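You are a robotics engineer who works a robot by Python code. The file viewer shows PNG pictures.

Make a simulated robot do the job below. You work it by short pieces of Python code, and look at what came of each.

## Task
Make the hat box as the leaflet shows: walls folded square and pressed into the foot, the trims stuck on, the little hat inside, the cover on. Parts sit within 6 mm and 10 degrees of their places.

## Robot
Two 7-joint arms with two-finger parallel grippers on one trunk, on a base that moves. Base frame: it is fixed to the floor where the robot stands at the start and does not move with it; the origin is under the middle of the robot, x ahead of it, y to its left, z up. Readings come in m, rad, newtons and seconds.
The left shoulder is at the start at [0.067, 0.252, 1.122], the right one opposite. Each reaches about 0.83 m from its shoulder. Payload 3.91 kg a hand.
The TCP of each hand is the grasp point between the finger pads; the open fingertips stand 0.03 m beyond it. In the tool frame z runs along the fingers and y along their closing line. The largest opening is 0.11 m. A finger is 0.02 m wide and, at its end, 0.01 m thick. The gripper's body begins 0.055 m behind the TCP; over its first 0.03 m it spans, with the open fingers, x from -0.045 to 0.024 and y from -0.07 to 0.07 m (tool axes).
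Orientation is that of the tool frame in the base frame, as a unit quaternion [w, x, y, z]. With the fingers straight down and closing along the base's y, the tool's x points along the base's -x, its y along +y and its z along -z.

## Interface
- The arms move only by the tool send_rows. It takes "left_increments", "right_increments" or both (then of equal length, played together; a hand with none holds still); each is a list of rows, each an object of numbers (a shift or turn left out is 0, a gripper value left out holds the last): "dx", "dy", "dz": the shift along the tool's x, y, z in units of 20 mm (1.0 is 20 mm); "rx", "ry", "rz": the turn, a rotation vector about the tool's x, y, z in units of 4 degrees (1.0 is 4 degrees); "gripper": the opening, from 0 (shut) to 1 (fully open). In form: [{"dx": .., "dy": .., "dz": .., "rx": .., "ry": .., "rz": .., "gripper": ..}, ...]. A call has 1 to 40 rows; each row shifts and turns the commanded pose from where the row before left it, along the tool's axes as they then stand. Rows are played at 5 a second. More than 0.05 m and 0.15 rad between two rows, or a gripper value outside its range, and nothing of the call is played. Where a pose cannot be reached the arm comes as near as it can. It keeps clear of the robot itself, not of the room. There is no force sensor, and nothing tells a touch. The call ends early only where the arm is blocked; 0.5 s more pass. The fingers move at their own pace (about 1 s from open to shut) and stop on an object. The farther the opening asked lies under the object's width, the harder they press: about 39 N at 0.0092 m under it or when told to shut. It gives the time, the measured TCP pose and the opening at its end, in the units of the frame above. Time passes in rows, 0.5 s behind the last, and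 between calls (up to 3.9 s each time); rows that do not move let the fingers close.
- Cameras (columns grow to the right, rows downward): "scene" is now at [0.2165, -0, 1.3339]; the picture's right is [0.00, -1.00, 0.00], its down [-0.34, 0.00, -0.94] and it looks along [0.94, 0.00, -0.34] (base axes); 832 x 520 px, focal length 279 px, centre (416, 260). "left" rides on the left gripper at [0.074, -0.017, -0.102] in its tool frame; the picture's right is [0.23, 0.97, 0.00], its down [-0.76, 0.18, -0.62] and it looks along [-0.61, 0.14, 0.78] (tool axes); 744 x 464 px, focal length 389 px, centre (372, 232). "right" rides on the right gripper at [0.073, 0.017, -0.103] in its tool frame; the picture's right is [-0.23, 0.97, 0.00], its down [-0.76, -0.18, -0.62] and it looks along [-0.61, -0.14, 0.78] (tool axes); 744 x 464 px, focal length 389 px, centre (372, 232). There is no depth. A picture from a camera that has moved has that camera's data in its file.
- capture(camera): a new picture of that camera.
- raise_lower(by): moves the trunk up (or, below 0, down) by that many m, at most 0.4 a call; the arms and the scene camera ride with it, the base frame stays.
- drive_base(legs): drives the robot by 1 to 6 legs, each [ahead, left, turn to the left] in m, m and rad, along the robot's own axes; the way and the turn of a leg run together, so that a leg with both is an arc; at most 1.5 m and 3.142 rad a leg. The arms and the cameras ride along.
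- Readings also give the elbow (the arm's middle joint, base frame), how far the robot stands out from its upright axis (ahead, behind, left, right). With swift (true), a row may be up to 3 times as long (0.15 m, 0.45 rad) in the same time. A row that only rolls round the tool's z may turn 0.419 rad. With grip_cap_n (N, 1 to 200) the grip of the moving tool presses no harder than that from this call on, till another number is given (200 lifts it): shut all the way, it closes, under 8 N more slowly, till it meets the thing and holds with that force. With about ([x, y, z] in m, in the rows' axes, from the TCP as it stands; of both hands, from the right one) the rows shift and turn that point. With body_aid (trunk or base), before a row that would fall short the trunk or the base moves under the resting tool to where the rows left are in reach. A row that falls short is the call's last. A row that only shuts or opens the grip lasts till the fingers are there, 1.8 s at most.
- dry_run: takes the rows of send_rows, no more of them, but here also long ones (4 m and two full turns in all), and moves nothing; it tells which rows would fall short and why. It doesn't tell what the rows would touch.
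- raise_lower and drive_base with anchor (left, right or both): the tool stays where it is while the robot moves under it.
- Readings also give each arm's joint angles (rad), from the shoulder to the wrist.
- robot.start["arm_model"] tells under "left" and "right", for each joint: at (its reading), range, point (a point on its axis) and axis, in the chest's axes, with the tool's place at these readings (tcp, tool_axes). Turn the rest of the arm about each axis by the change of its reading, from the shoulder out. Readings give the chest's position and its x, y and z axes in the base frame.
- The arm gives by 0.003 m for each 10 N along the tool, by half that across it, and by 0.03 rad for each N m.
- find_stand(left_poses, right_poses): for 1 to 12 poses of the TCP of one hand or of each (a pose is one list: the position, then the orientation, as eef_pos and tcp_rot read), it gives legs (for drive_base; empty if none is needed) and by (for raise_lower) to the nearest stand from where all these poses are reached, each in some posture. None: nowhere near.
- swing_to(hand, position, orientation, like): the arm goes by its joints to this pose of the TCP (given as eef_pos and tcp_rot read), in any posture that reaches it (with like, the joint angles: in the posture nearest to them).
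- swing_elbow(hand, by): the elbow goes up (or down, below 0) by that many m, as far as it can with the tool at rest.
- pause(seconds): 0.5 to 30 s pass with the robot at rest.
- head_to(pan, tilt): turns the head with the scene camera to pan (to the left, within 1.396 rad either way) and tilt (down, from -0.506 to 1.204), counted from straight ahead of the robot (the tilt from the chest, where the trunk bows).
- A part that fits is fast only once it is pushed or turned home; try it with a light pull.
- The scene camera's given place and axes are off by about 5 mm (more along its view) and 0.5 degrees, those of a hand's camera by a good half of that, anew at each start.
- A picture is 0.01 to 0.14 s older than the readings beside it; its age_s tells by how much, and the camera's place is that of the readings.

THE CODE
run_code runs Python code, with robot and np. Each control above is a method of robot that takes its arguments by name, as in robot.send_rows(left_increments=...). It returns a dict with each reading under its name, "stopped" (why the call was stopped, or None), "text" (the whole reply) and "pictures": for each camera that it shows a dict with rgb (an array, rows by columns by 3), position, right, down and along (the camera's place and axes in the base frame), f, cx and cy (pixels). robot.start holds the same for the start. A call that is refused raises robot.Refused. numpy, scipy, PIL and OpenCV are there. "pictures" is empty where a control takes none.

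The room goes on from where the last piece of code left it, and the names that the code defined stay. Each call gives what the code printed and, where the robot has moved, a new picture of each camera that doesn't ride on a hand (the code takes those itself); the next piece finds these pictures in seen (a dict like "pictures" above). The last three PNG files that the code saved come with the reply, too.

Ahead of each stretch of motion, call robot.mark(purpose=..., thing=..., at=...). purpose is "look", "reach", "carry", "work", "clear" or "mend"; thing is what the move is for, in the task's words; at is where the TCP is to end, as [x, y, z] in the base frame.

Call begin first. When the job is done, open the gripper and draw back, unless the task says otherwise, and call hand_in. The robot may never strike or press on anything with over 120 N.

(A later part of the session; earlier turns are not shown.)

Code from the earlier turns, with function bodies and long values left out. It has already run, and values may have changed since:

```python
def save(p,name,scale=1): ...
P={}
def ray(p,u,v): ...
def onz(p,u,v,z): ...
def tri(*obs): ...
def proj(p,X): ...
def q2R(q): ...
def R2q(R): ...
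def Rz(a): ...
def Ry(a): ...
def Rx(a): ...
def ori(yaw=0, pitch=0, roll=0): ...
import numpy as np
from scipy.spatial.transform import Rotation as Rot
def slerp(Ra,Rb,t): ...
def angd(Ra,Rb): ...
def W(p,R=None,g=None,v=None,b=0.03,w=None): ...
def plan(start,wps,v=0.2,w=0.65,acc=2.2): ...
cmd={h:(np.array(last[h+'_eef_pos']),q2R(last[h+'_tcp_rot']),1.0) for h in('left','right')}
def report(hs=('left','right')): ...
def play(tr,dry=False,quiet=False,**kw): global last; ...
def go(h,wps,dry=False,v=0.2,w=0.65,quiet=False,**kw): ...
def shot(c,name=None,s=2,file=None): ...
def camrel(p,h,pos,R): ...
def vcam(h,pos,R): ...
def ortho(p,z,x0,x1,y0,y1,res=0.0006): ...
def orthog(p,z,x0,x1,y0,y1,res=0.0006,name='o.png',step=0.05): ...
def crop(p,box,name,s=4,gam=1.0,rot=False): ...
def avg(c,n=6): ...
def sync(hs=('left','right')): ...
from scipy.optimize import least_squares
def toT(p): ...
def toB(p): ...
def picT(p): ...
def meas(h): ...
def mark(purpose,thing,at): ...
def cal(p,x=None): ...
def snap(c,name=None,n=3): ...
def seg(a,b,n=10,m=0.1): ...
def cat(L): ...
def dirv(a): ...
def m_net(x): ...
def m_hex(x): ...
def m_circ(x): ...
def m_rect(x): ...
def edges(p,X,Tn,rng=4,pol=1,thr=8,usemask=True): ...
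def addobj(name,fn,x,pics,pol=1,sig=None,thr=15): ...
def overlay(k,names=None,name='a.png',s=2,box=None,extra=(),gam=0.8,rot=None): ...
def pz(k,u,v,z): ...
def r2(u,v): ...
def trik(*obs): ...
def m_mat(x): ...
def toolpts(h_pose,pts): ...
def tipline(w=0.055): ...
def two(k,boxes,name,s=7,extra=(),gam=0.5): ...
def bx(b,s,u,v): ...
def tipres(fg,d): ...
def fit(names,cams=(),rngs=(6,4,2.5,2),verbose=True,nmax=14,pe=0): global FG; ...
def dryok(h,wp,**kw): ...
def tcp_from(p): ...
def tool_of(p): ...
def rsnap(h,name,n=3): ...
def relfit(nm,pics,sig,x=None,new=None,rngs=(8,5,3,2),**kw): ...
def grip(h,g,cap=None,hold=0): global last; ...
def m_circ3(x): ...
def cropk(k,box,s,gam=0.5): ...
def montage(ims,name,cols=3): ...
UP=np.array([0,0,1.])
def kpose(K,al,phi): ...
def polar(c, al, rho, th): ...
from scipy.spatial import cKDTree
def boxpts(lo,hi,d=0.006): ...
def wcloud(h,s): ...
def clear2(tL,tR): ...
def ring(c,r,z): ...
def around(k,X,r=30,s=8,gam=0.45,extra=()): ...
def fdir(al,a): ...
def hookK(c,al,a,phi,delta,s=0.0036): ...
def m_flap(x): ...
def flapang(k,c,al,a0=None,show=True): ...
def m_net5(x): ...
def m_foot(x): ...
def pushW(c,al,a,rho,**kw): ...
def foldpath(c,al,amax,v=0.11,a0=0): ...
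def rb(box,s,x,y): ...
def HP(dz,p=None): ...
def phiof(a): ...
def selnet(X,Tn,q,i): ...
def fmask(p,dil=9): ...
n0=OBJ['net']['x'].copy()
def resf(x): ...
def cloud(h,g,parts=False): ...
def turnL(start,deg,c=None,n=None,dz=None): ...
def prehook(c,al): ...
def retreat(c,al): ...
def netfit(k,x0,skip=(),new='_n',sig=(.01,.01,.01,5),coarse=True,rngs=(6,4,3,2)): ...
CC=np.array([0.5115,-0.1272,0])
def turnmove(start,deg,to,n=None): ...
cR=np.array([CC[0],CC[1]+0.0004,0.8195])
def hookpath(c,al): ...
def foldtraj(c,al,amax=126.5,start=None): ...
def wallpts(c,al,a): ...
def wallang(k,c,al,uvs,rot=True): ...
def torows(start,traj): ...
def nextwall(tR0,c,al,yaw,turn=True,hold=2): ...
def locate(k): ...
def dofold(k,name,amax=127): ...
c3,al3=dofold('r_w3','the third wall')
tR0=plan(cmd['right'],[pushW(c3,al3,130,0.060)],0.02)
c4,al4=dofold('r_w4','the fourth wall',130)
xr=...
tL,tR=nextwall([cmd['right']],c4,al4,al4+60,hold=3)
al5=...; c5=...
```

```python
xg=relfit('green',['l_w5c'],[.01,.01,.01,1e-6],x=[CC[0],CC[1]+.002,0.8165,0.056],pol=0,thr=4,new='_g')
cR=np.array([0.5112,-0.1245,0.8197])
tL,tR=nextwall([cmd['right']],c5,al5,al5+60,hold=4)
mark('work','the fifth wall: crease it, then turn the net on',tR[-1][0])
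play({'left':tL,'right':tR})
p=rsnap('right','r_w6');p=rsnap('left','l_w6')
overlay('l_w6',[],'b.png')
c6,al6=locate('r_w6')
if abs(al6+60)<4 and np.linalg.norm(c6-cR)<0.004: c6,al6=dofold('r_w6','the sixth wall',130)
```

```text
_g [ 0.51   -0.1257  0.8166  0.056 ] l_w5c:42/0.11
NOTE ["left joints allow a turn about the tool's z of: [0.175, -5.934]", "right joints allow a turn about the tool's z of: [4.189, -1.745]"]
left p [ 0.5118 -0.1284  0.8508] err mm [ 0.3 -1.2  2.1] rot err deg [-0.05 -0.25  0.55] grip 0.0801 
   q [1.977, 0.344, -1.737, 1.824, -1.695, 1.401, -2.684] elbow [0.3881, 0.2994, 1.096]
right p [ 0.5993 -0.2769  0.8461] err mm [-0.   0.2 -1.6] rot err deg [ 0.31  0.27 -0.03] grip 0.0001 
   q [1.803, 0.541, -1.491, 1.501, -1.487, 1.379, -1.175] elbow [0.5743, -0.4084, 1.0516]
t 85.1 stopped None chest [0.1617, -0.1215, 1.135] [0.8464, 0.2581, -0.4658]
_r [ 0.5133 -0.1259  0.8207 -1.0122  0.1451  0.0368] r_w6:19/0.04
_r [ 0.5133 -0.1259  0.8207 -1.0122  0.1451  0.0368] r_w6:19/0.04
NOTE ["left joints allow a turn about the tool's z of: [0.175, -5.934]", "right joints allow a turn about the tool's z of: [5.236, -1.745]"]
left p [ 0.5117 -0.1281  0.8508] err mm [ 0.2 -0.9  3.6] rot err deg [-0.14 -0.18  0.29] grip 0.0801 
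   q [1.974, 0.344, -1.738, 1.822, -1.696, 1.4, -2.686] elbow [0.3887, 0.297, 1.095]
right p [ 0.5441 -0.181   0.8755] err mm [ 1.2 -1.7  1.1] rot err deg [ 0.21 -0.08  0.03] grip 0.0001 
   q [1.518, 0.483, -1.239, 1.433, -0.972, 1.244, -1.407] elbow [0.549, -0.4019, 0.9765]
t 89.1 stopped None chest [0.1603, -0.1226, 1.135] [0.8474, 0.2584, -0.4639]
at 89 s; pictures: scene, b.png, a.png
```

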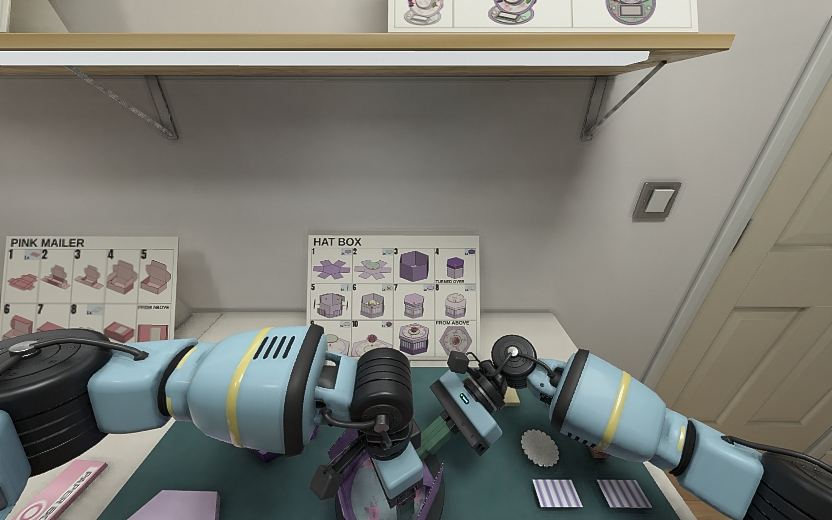

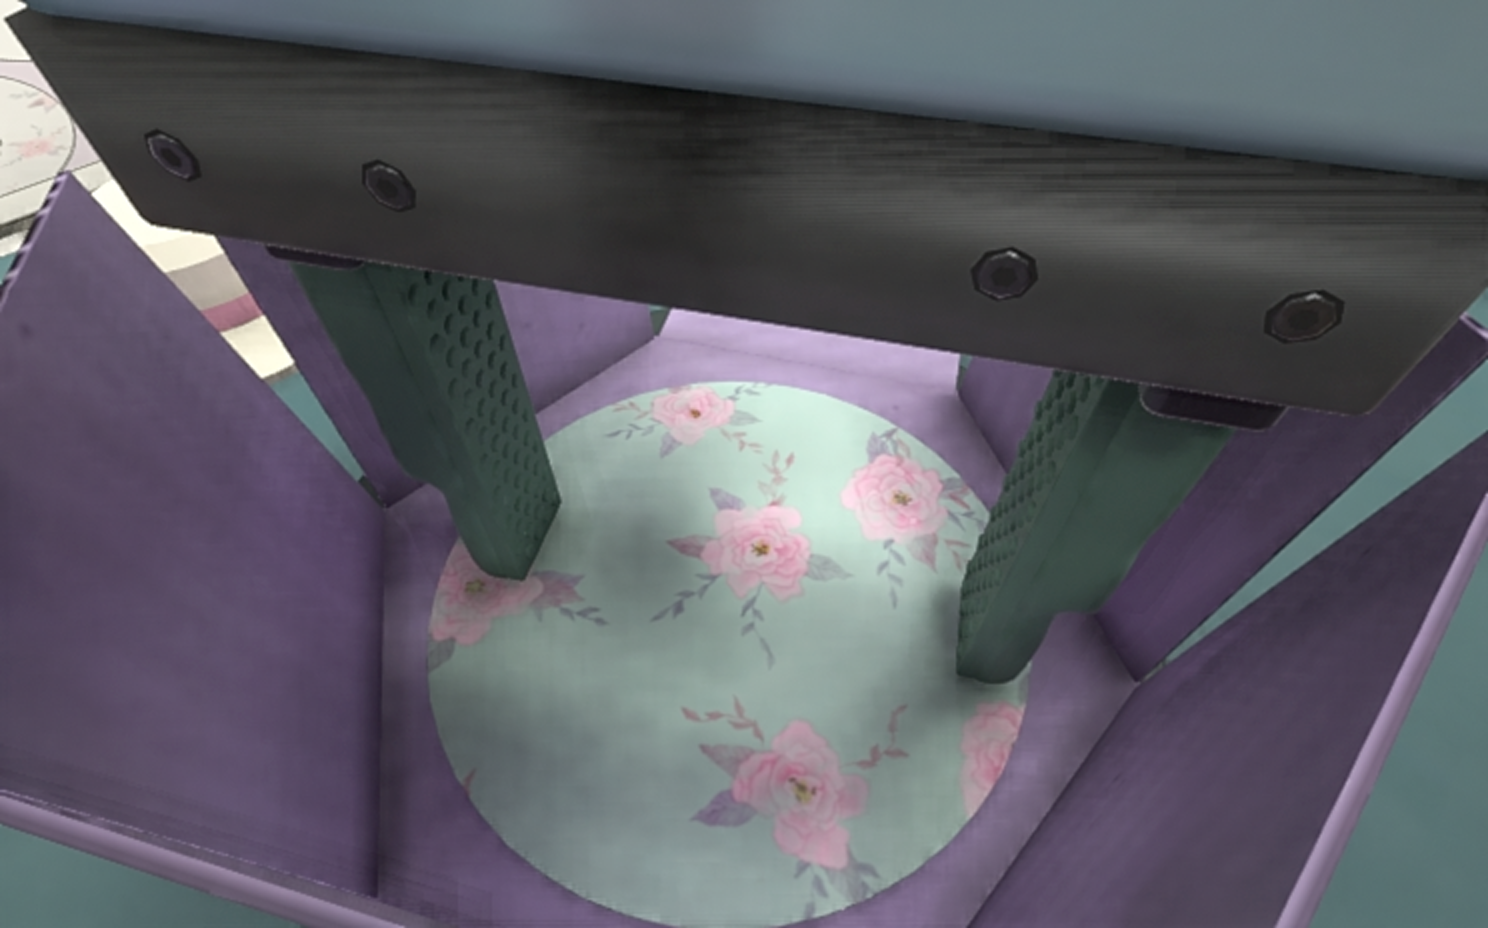

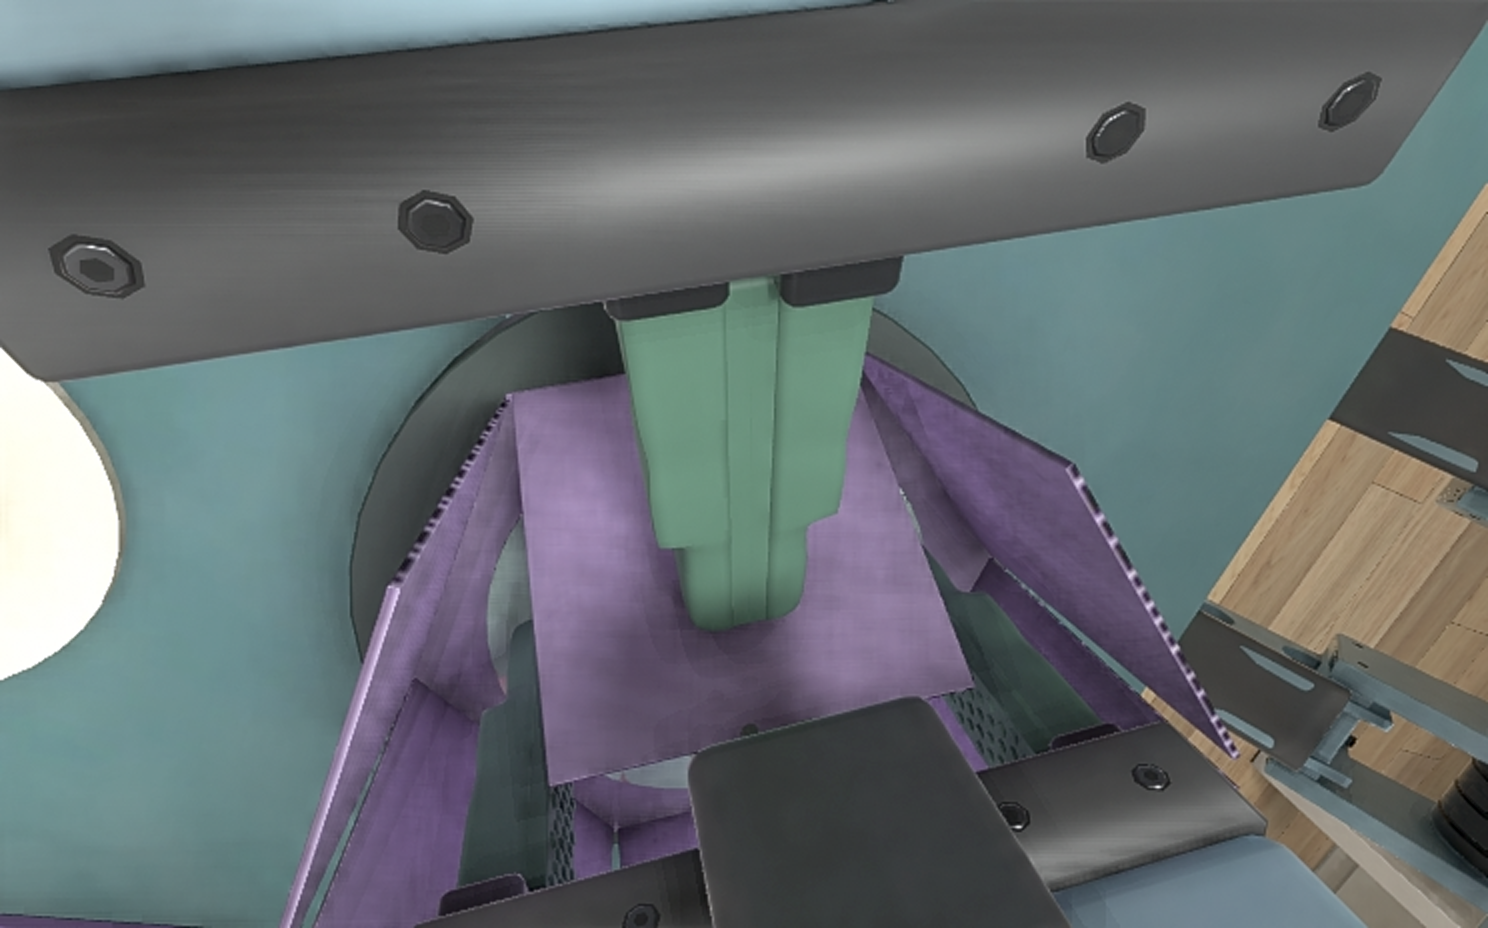

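```python
cb=np.array([0.5122,-0.1250,0.8195]);yb=-1.0
tR=[cmd['right']]*3+plan(cmd['right'],[pushW(c6,al6,105,0.060,b=0.01),pushW(c6,al6,70,0.066,b=0.02),W(*kpose(cb+dirv(-62)*0.175+UP*0.075,-60,62))],0.13,0.55)
aw=yb-120
def wallpose(c,aw,depth,ang=85,tilt=None,off=0):
    """left TCP with the tips 'depth' under the top of the wall at azimuth aw"""
    tilt=90-ang if tilt is None else tilt
    H=np.array(c[:3])+dirv(aw)*0.065-UP*0.001;f=fdir(aw,ang)
    R=Rot.from_rotvec(dirv(aw+90)*np.radians(tilt)).as_matrix()@ori(aw+90)
    return H+f*(0.0793-depth)+dirv(aw)*off-R[:,2]*0.0298,R
pw,Rw=wallpose(cb,aw,-0.008);print(pw,Rw[:,2])
tL=[cmd['left']]*7+plan(cmd['left'],[W(HP(0.012,CC),v=0.06,b=0.005),W(HP(0.105,CC+dirv(aw)*0.012),ori(-50),g=0.3,b=0.025),W(pw+UP*0.012,Rw,b=0.01),W(pw)],0.16)
print(clear2(tL,tR))
def boxcloud(c,yaw,ang=85):
    L=[]
    for j in range(6):
        w=wallpts(c,yaw+60*j,ang)
        L+=[w[0]+(w[1]-w[0])*a+(w[2]-w[0])*b for a in np.linspace(0,1,25) for b in np.linspace(0,1,25)]
    return np.array(L)
bt=cKDTree(boxcloud(cb,yb));print(np.round([bt.query(wcloud('left',s))[0].min()*1000 for s in tL]))
r=play({'left':tL,'right':tR},dry=True)
```

```text
[ 0.4735 -0.1895  0.9352] [ 0.0449  0.0747 -0.9962]
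[ 20  20  20  20  22  35  56  79 103 123 137 149 153 145 139 136 134]
[ 8.  8.  8.  8.  8.  8.  8.  9. 12. 15. 19. 27. 30. 23. 21. 22. 18.]
17 rows; dry: every row is in reach
at 89 s; pictures: scene
```

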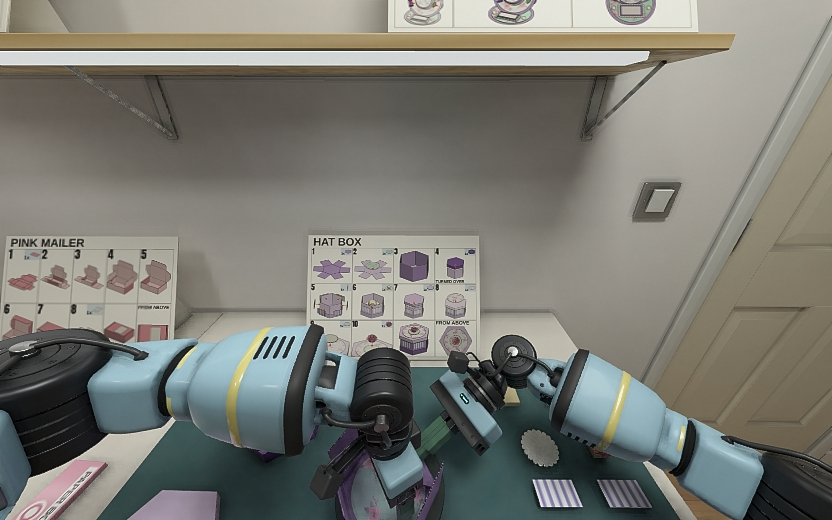

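```python
mark('reach','the folded box, by a wall',pw)
play({'left':tL,'right':tR})
rsnap('right','r_b1');rsnap('left','l_b1');snap('scene','s_b1')
def m_box(x):
    """x: centre(3), yaw, tilt about x, tilt about y, six wall angles; top and side edges of the walls"""
    L=[];Rb=Rx(x[4])@Ry(x[5])
    for j in range(6):
        w=wallpts([0,0,0],x[3]+60*j,x[6+j])@Rb.T+x[:3]
        L+=[seg(w[1],w[3],10),seg(w[3],w[2],10),seg(w[2],w[0],10)]
    return cat(L)
xb=np.array(list(cb)+[yb,0,0,85,81.5,86,84.5,85,85])
overlay('r_b1',[],'a.png',extra=[m_box(xb)[0]]);overlay('l_b1',[],'b.png',extra=[m_box(xb)[0]])
```

```text
NOTE ["left joints allow a turn about the tool's z of: [0.873, -5.236]", "right joints allow a turn about the tool's z of: [5.236, -1.396]"]
left p [ 0.4729 -0.1889  0.934 ] err mm [-0.5  0.5 -1.2] rot err deg [ 0.09  0.   -0.02] grip 0.0331 
   q [2.14, 0.136, -1.662, 1.829, -1.545, 1.553, -1.993] elbow [0.4175, 0.2382, 1.1537]
right p [ 0.61   -0.3061  0.8995] err mm [ 0.2  0.1 -0.5] rot err deg [ 0.01 -0.2  -0.06] grip 0.0001 
   q [1.606, 0.565, -1.159, 1.129, -0.897, 1.587, -1.609] elbow [0.5567, -0.4248, 1.0092]
t 93.1 stopped None chest [0.1621, -0.1219, 1.135] [0.8466, 0.2582, -0.4655]
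at 93 s; pictures: scene, a.png, b.png
```

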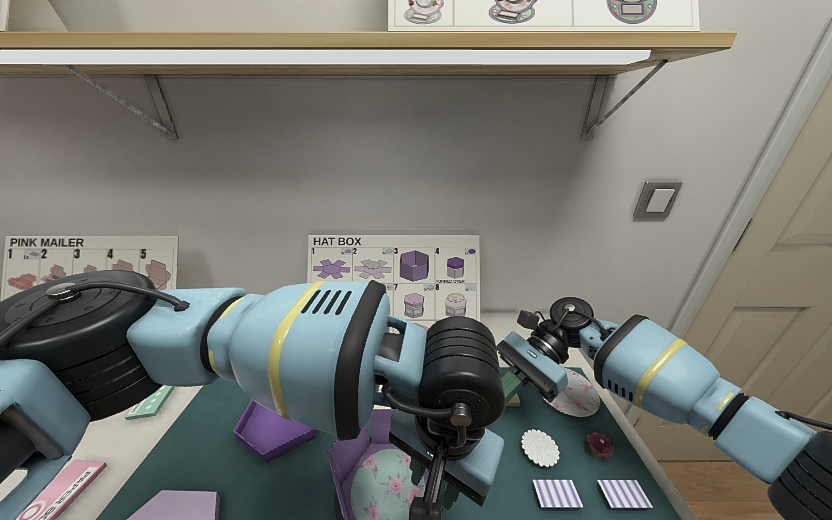

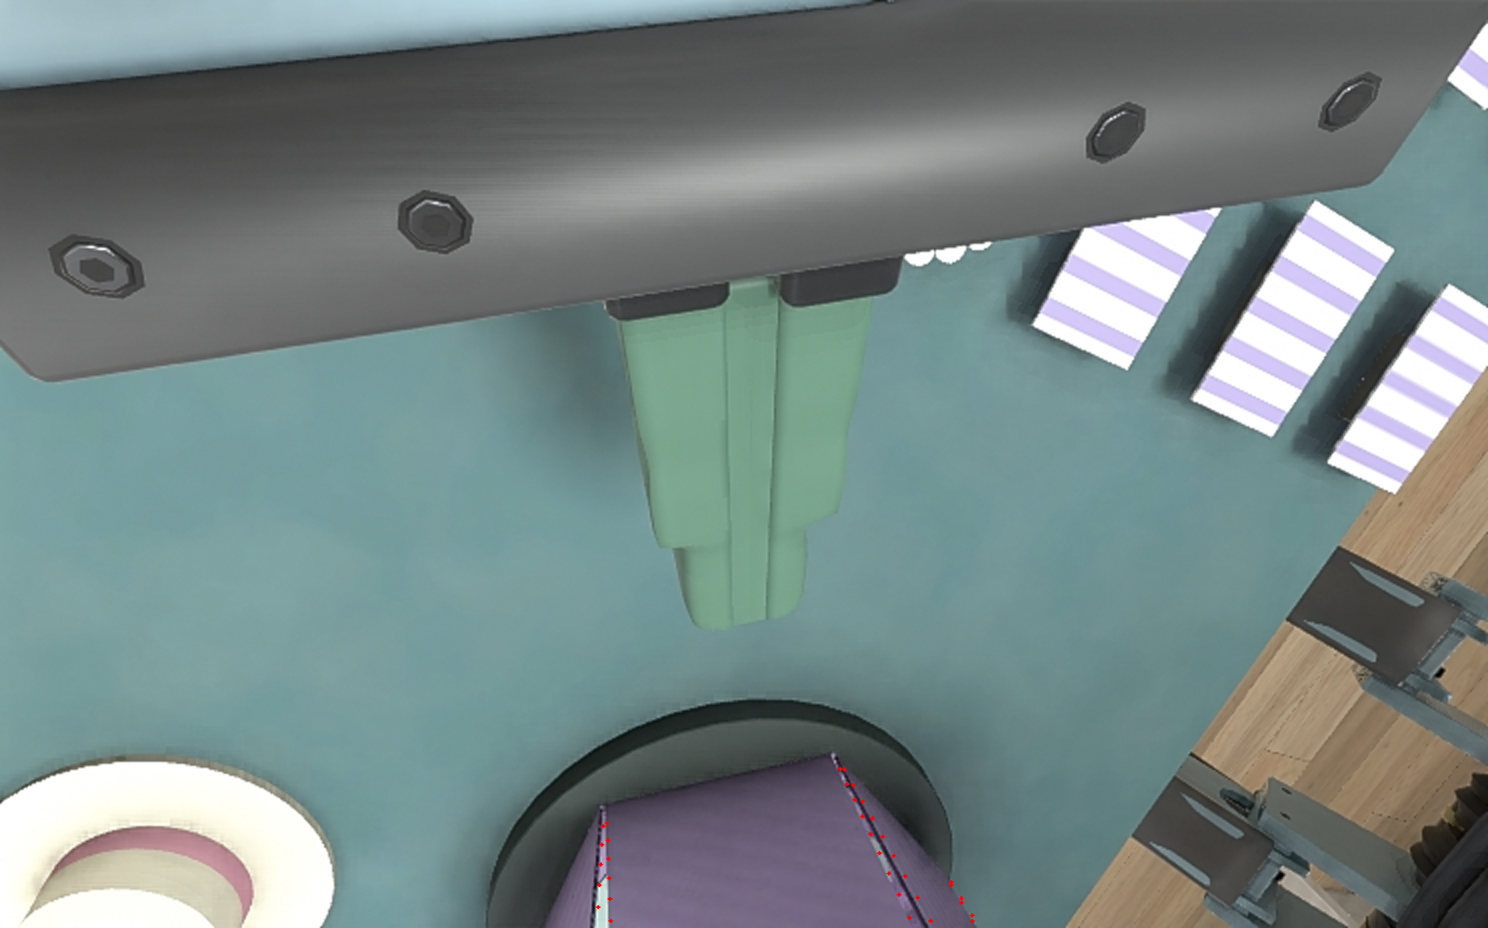

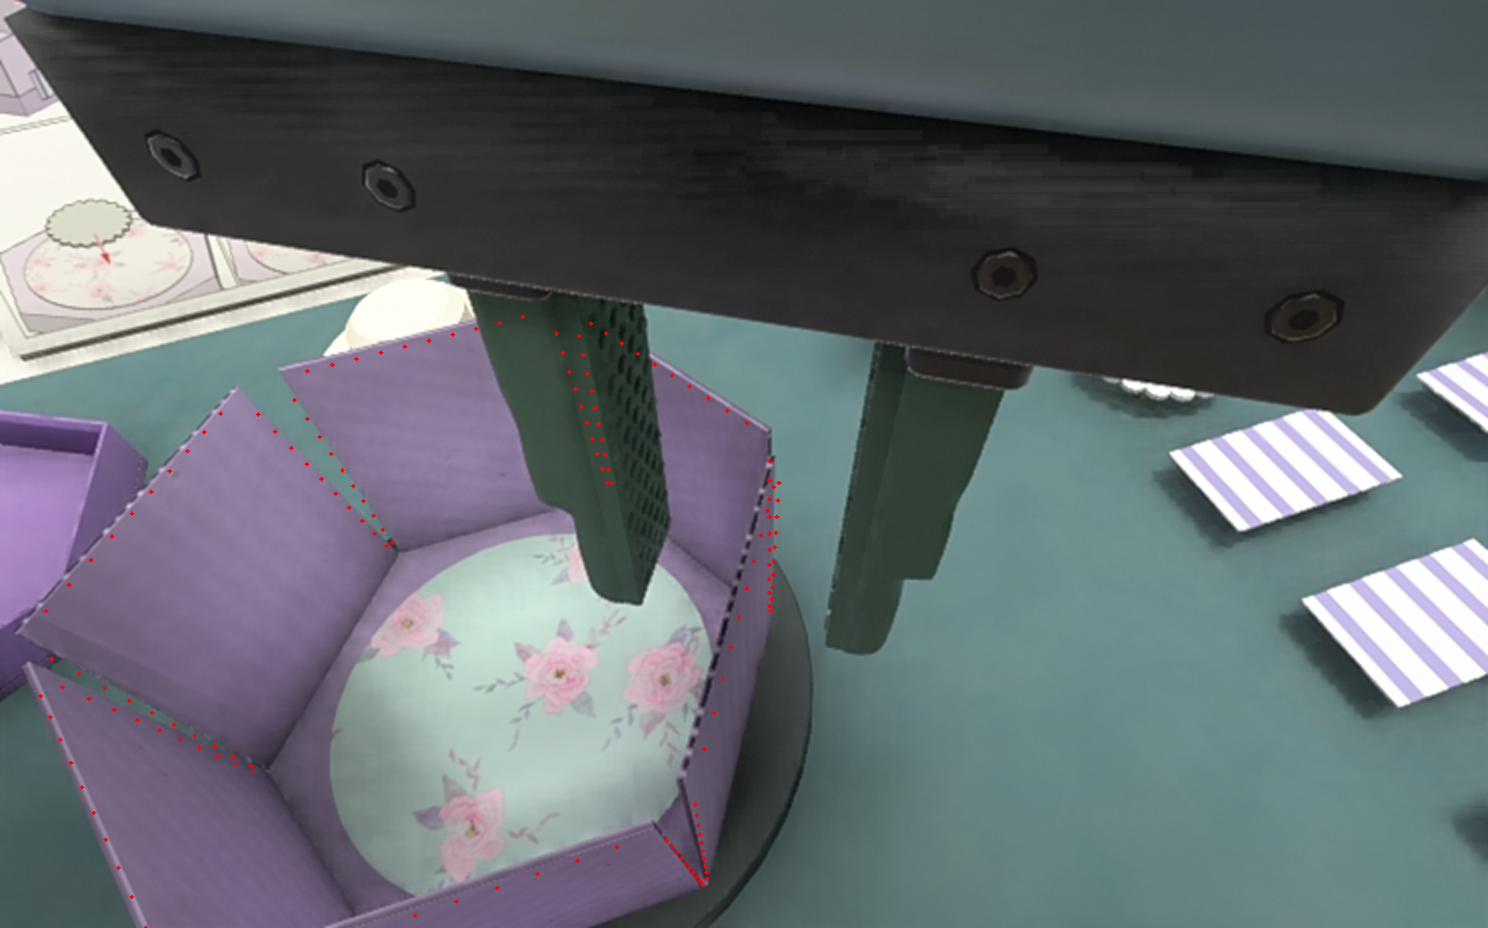

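```python
def boxfit(k,tops,floors,x0,sig,green=False):
    """tops: (wall j, side +1/-1, u, v); floors: (vertex azimuth index j -> between wall j and j+1, u, v)"""
    x0=np.array(x0,float);q=cal(P[k]);rot=P[k]['cam']!='scene'
    def f(x):
        Rb=Rx(x[4])@Ry(x[5]);R=[]
        for j,s,u,v in tops:
            X=wallpts([0,0,0],x[3]+60*j,x[6+j])[2 if s>0 else 3]@Rb.T+x[:3];R.append(proj(q,X)-np.array(r2(u,v)))
        for j,u,v in floors:
            X=(dirv(x[3]+60*j+30)*0.0745-UP*0.0004)@Rb.T+x[:3];R.append(proj(q,X)-np.array(r2(u,v)))
        return np.concatenate(R+[(x-x0)/np.array(sig)])
    s=least_squares(f,x0,x_scale=sig);print(np.round(s.x,4),'\n res',np.round(s.fun[:-12],1));return s.x
xb=boxfit('l_b1',[(0,1,279,370),(1,-1,237,388),(1,1,17,632),(2,-1,25,663),(3,1,656,823),(4,-1,681,778),(4,1,771,460),(5,-1,768,430)],[(0,398,549),(1,269,770),(3,707,884)],xb,[.005,.005,.002,3,.2,.2]+[5]*6)
aw=xb[3]-120
pw,Rw=wallpose(xb,aw,0.035,xb[10],tilt=4)
mark('reach','the folded box, by a wall',pw)
go('left',[W(pw+UP*0.02,Rw,g=0.16,b=0.01),W(pw,g=0.1)],v=0.08)
grip('left',0.0,cap=15)
rsnap('left','l_b2');overlay('l_b2',[],'b.png',extra=[m_box(xb)[0]])
```

```text
[ 0.5133 -0.1251  0.8206 -1.2207  0.0777  0.069  84.5779 81.3931 85.7086 84.6284 86.2006 84.8939] 
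 res [-0.2 -0.1 -0.2  0.6  0.2 -0.  -0.6 -0.8 -0.2  0.   0.4 -1.6 -0.5  2.7 -0.6 -0.8 -0.8 -1.8  0.6 -0.   1.8  1.9]
NOTE ["left joints allow a turn about the tool's z of: [0.873, -5.061]"]
left p [ 0.4774 -0.1844  0.8928] err mm [ 0.5  0.5 -0.7] rot err deg [-0.06  0.05  0.31] grip 0.0113 
   q [2.068, 0.157, -1.716, 1.826, -1.623, 1.491, -2.009] elbow [0.4157, 0.2437, 1.1256]
t 94.8 stopped None chest [0.1621, -0.1218, 1.135] [0.8465, 0.2581, -0.4656]
left grip 0.0009 t 95.3 None
at 95 s; pictures: scene, b.png
```

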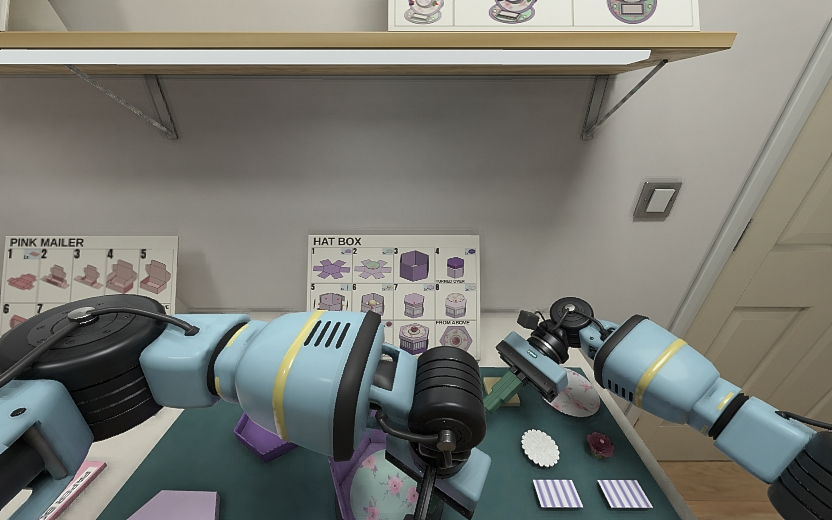

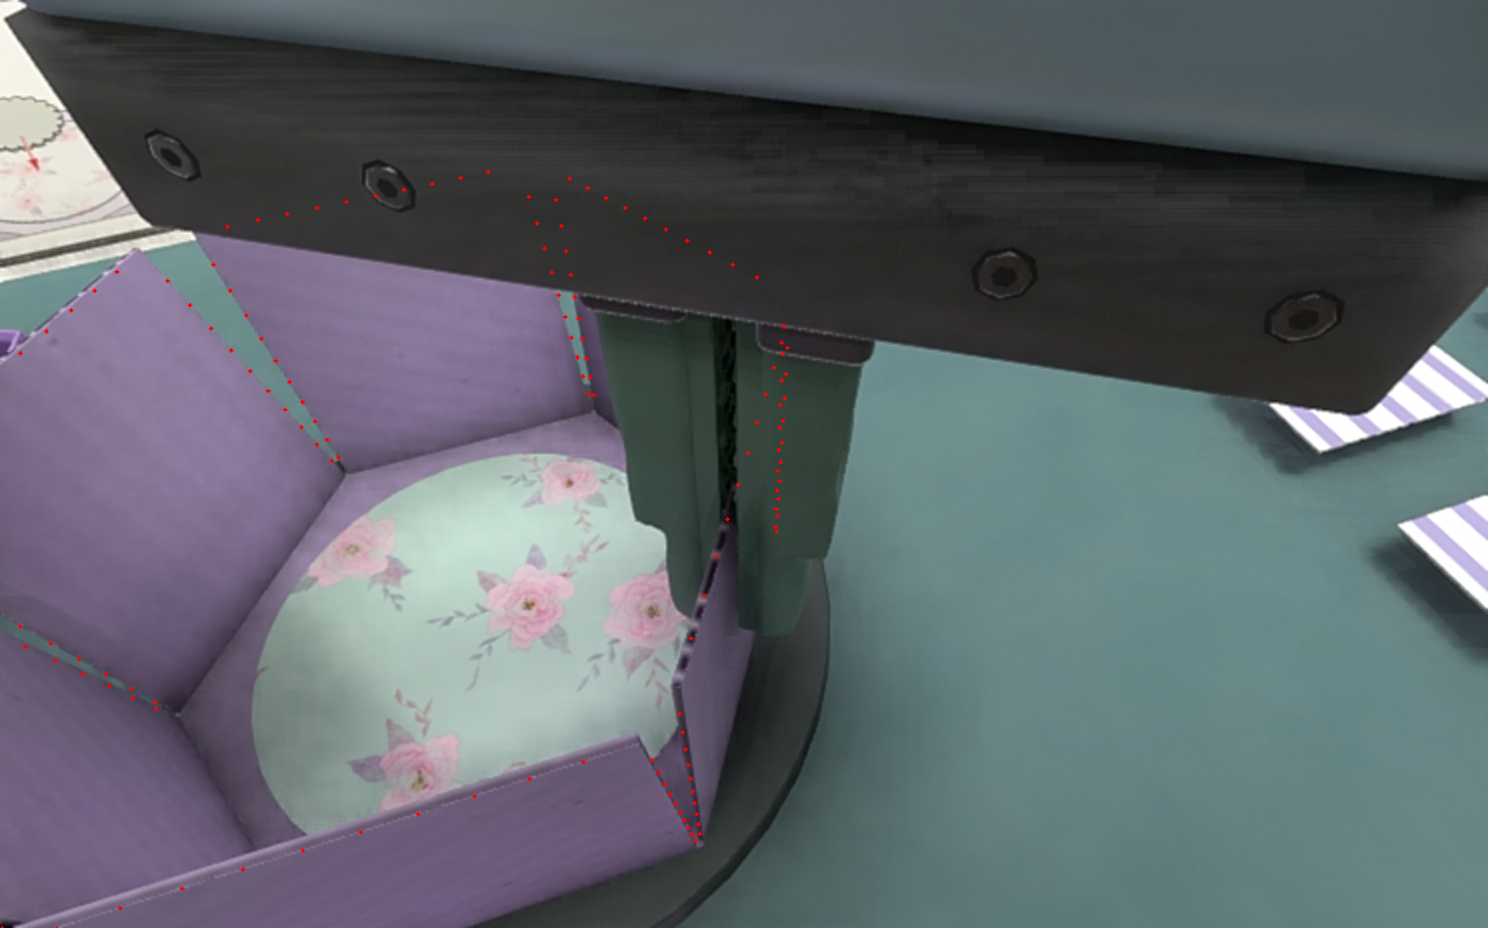

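```python
mark('carry','the folded box',[0.66,0.0,0.89])
go('left',[W(pw+UP*0.02)],v=0.05)
rsnap('left','l_b3');rsnap('right','r_b3');xb3=xb+np.r_[0,0,0.02,np.zeros(9)]
overlay('l_b3',[],'b.png',extra=[m_box(xb3)[0]]);overlay('r_b3',[],'a.png',extra=[m_box(xb3)[0]])
```

```text
NOTE ["left joints allow a turn about the tool's z of: [0.873, -5.061]"]
left p [ 0.4774 -0.1848  0.9128] err mm [ 0.5  0.2 -0.7] rot err deg [-0.06  0.05  0.31] grip 0.0009 
   q [2.098, 0.161, -1.684, 1.833, -1.585, 1.52, -2.011] elbow [0.4186, 0.2432, 1.1336]
t 96.8 stopped None chest [0.1622, -0.1218, 1.1349] [0.8465, 0.2581, -0.4656]
at 97 s; pictures: scene, b.png, a.png
```

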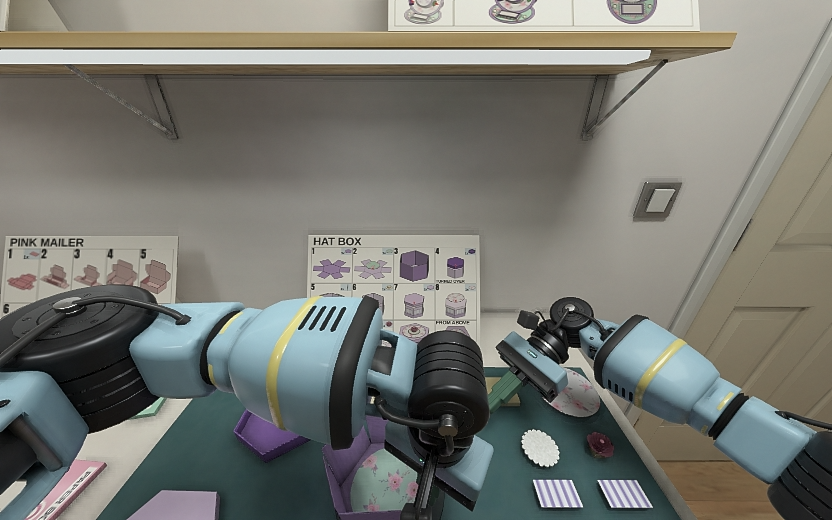

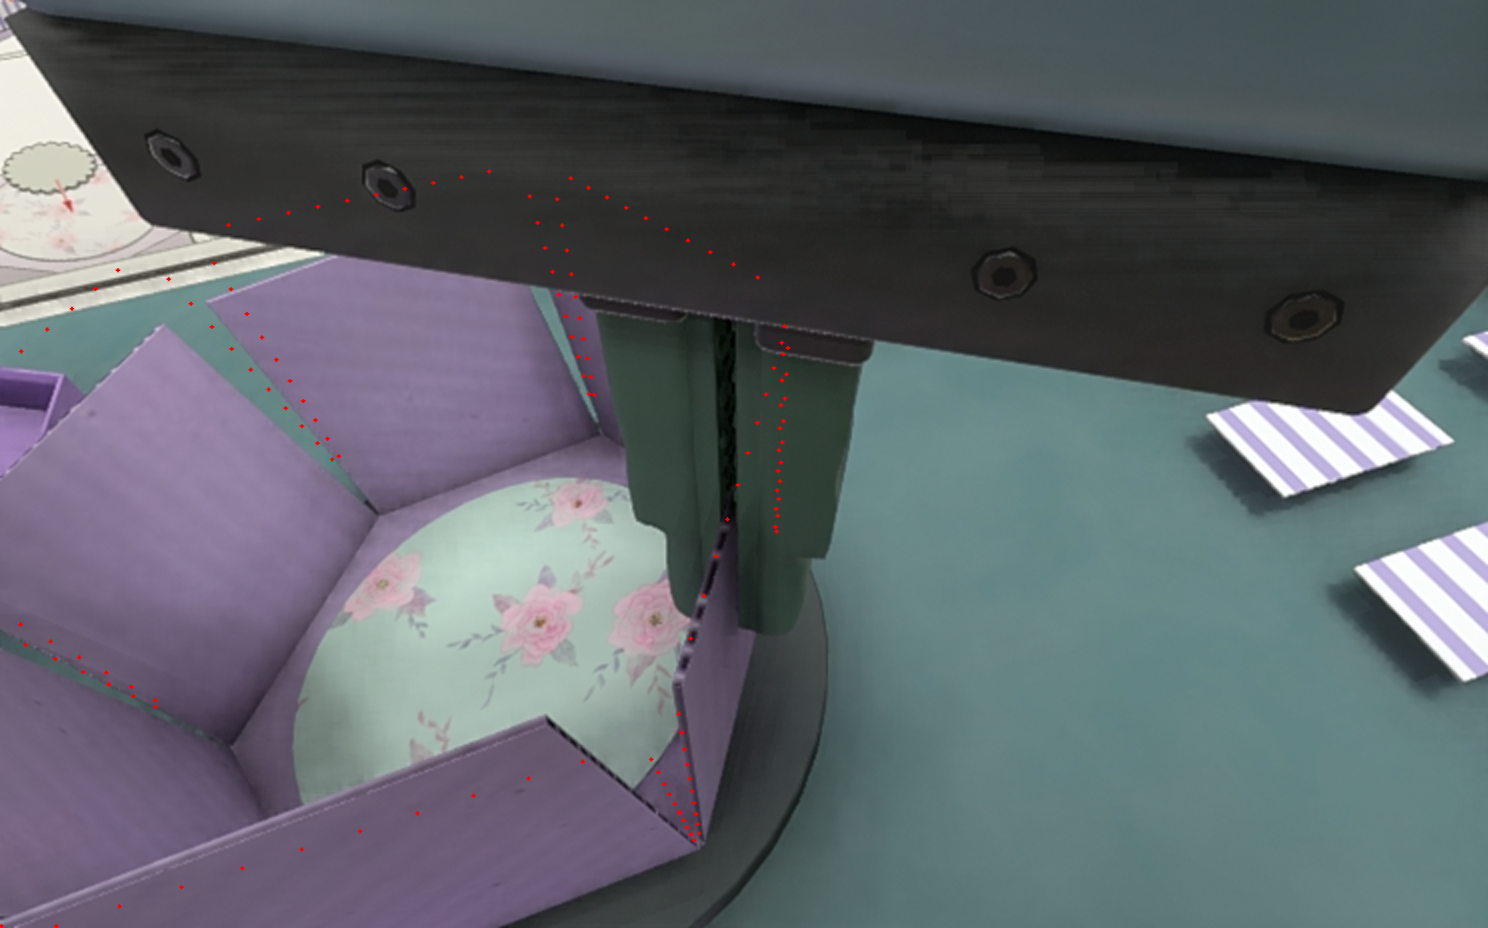

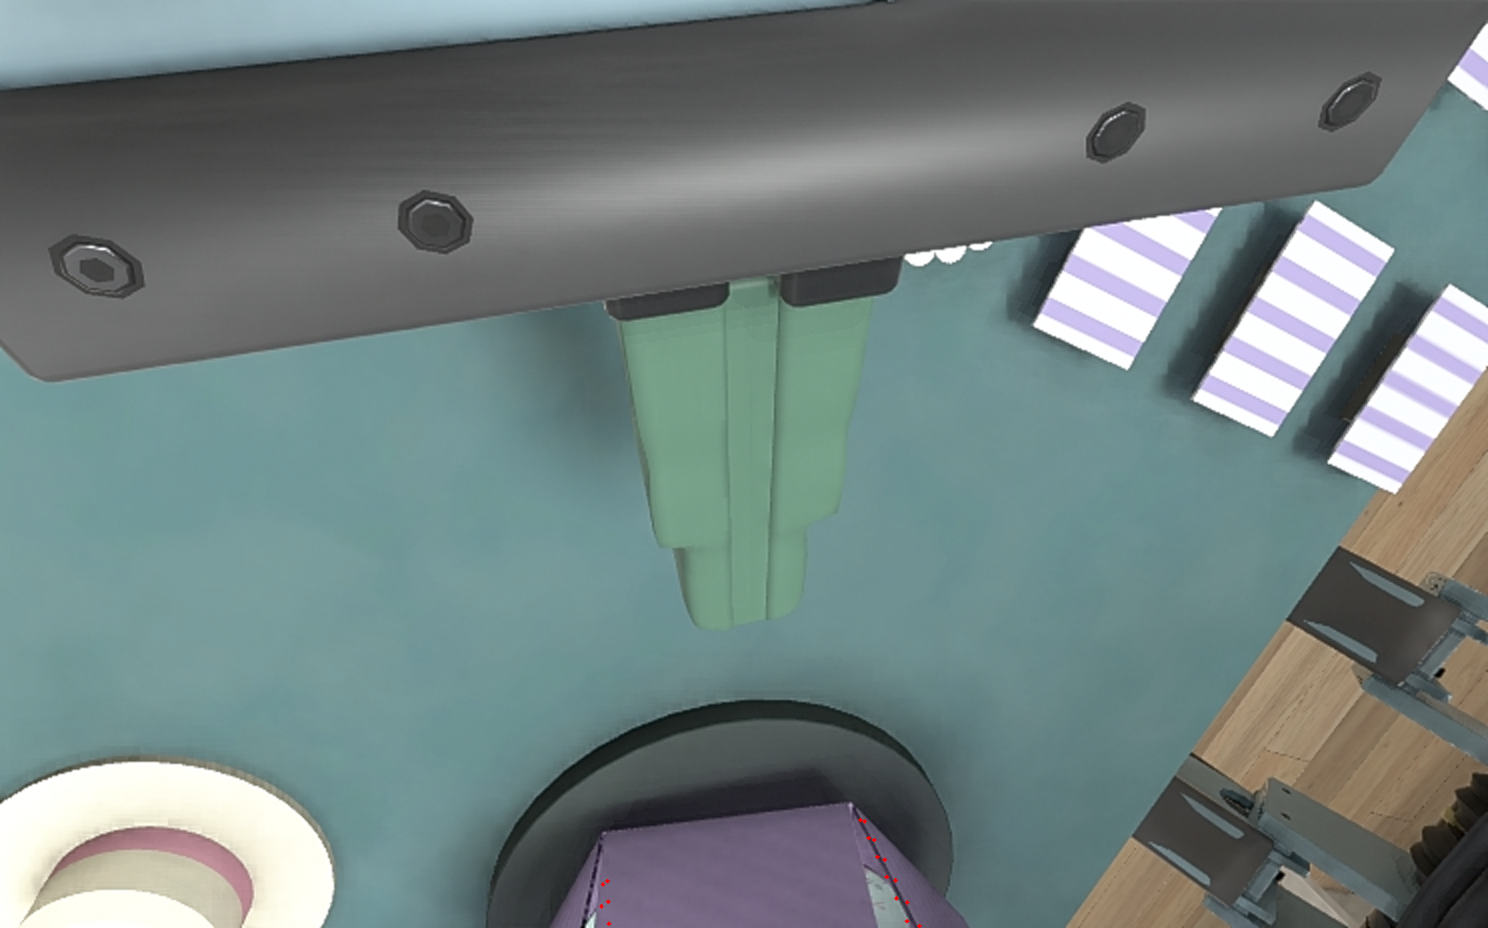

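```python
def sagpts(c,aw,sag,pts):
    """turn box points (box frame about c) about the hinge of the held wall"""
    H=np.array(c[:3])+dirv(aw)*0.065-UP*0.001;Q=Rot.from_rotvec(-dirv(aw+90)*np.radians(sag)).as_matrix()
    return (np.asarray(pts)-H)@Q.T+H
def sagfit(k,c,aw,verts):
    q=cal(P[k])
    def f(x): return np.concatenate([proj(q,sagpts(c,aw,x[0],np.array(c[:3])+dirv(aw+a)*0.0745-UP*0.0004))-np.array(r2(u,v)) for a,u,v in verts])
    s=least_squares(f,[5.]);print('sag',s.x,np.round(s.fun,1));return s.x[0]
sagfit('l_b2',xb,aw,[(150,345,473),(210,179,714),(90,595,411),(-30,700,848)])
sagfit('l_b3',xb3,aw,[(150,378,515),(210,233,746),(90,600,435),(-30,700,848)])
print(np.degrees(np.arcsin(0.02/0.13)))
```

```text
sag [-0.4701] [-0.8 -0.4  1.1 -0.3  0.3 -0.3  0.8  2.5]
sag [8.767] [-1.5  0.3  0.6  0.4 -1.8  0.6  1.4  2.6]
8.849883098429038
at 97 s; pictures: none, as the robot has not moved
```

```python
def held(c,aw,tilt,depth=0.035): return wallpose(c,aw,depth,90-tilt)
cH=xb3[:3].copy()
p_,R_=held(cH,aw,4);print((p_-cmd['left'][0])*1000)
dH=cmd['left'][1].T@(cmd['left'][0]-p_)
def held(c,aw,tilt):
    p,R=wallpose(c,aw,0.035,90-tilt);return p+R@dH,R
mark('carry','the folded box',[0.66,0.0,0.89])
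go('left',[W(*held(cH+UP*0.005,aw,16))],v=0.05,w=0.3)
cH=cH+UP*0.005
rsnap('left','l_b4');rsnap('right','r_b4');xb4=np.r_[cH,xb[3:]]
overlay('l_b4',[],'b.png',extra=[m_box(xb4)[0]]);overlay('r_b4',[],'a.png',extra=[m_box(xb4)[0]])
```

```text
[-0.0802 -0.1323 -0.0105]
NOTE ["left joints allow a turn about the tool's z of: [1.047, -4.887]"]
left p [ 0.4693 -0.1973  0.9143] err mm [ 0.2  0.7 -1.6] rot err deg [-0.21 -0.14  0.04] grip 0.0009 
   q [2.169, 0.005, -1.754, 1.784, -1.595, 1.628, -1.918] elbow [0.4309, 0.1943, 1.1579]
t 98.2 stopped None chest [0.1623, -0.1218, 1.1345] [0.8462, 0.2581, -0.4662]
at 98 s; pictures: scene, b.png, a.png
```

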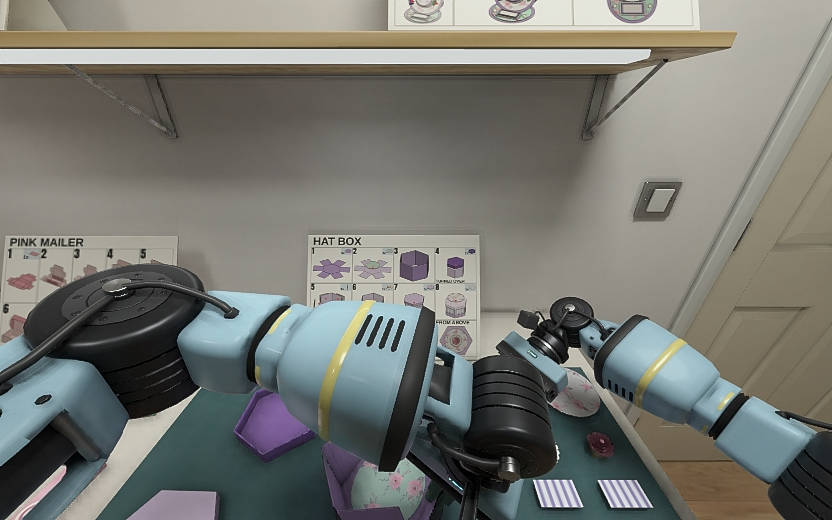

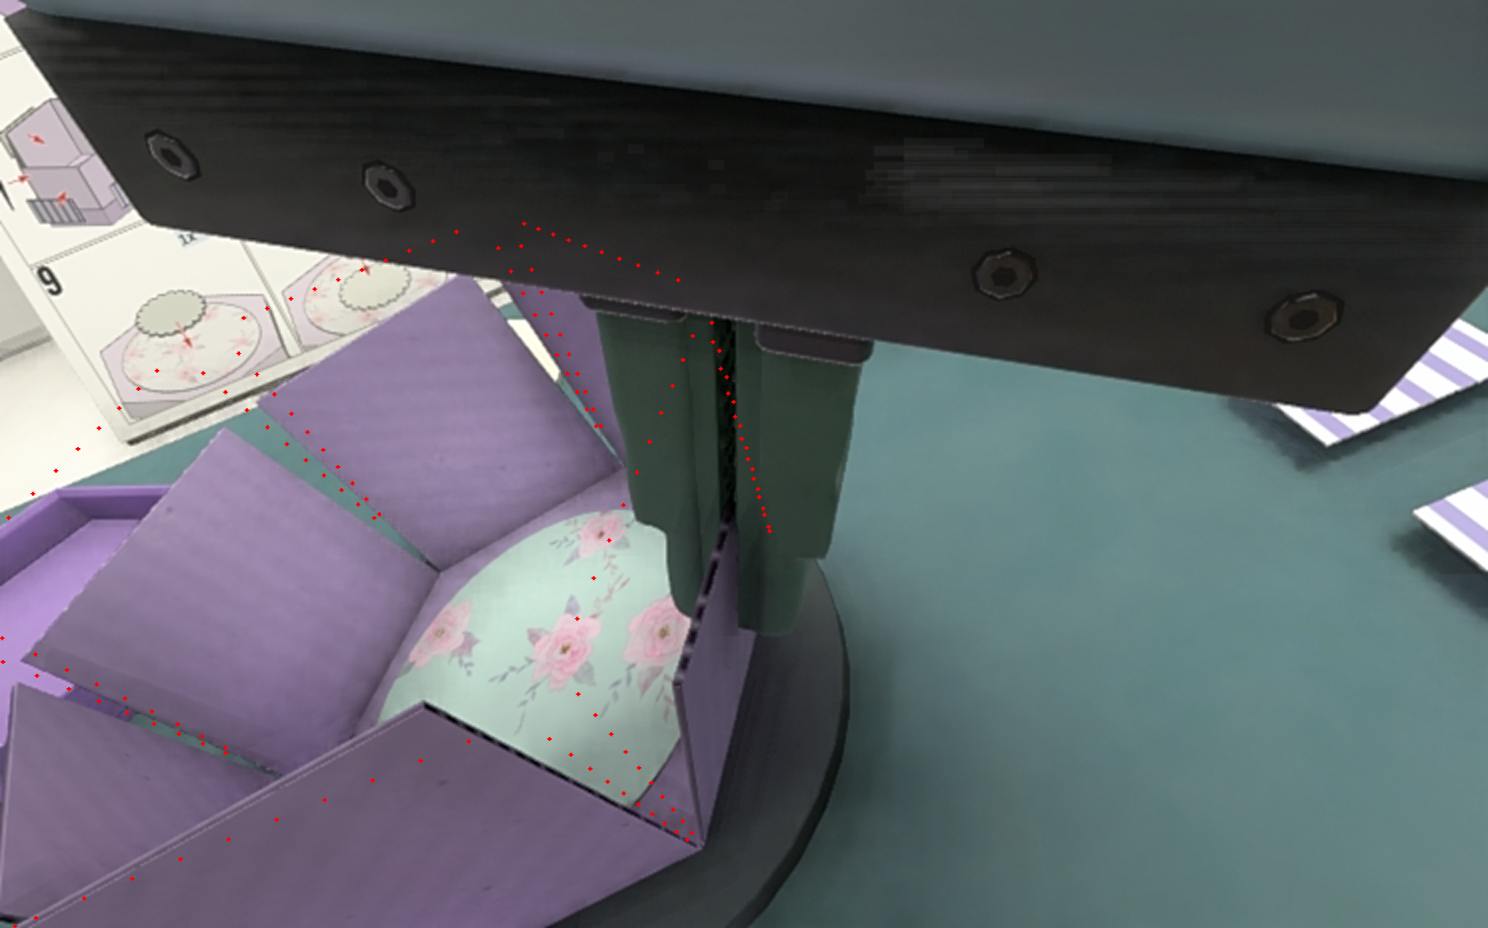

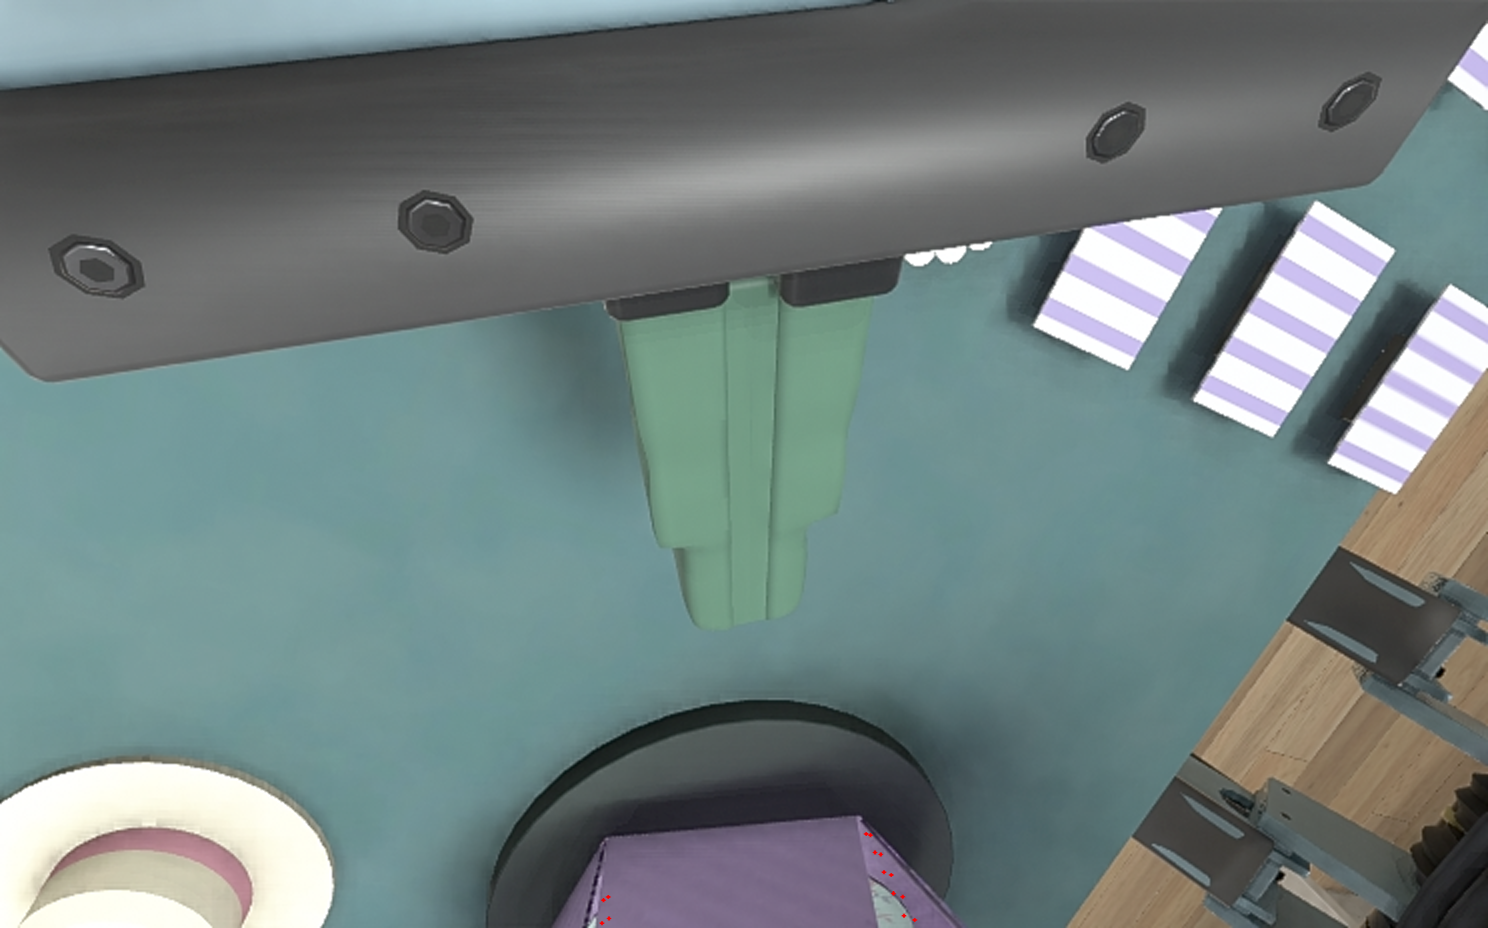

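```python
sagfit('l_b4',xb4,aw,[(150,441,570),(90,622,467),(-30,700,848)])
mark('mend','the folded box: set it down to take it by a corner',pw)
go('left',[W(*held(xb[:3]+UP*0.003,aw,4),b=0.002),W(*held(xb[:3]+UP*0.0003,aw,4),v=0.02)],v=0.06,w=0.4)
def cornerpose(c,av,depth,r=0.0715):
    R=ori(av+90);return np.array(c[:3])+dirv(av)*r+UP*(0.0783-depth+0.0298),R
av=xb[3]-90
pc,Rc=cornerpose(xb,av,0.04,0.0745)
s0=cmd['left']
tL=[(s0[0],s0[1],0.3)]*3+plan((s0[0],s0[1],0.3),[W(pc,Rc)],0.08,0.55)
bt=cKDTree(boxcloud(xb,xb[3]));print(np.round([bt.query(wcloud('left',s))[0].min()*1000 for s in tL]),clear2(tL,[cmd['right']]))
mark('reach','the folded box, by a corner',pc)
play({'left':tL},grip_cap_n=200)
rsnap('left','l_b5');rsnap('right','r_b5')
overlay('l_b5',[],'b.png',extra=[m_box(xb)[0]]);overlay('r_b5',[],'a.png',extra=[m_box(xb)[0]])
```

```text
sag [10.8462] [ 1.4 -1.3 -0.5 -0.3  1.3  2. ]
NOTE ["left joints allow a turn about the tool's z of: [0.873, -5.061]"]
left p [ 0.4774 -0.1841  0.8939] err mm [0.4 0.8 0.1] rot err deg [-0.19 -0.25  0.07] grip 0.0009 
   q [2.08, 0.155, -1.723, 1.831, -1.62, 1.482, -2.005] elbow [0.4184, 0.2431, 1.1303]
t 99.7 stopped None chest [0.1623, -0.1218, 1.1345] [0.8462, 0.258, -0.4662]
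[15. 15. 15. 15. 13. 11.  9.  8.  8. 10. 10.] [110 110 110 107 102  95  88  83  79  76  74]
NOTE ["left joints allow a turn about the tool's z of: [1.222, -4.538]"]
left p [ 0.5117 -0.1986  0.8869] err mm [ 0.   1.  -1.8] rot err deg [-0.02 -0.11  0.21] grip 0.0327 
   q [2.033, 0.14, -1.689, 1.672, -1.607, 1.452, -1.623] elbow [0.4236, 0.2397, 1.1157]
t 102.8 stopped None chest [0.1623, -0.1217, 1.1345] [0.8462, 0.258, -0.4662]
at 103 s; pictures: scene, b.png, a.png
```

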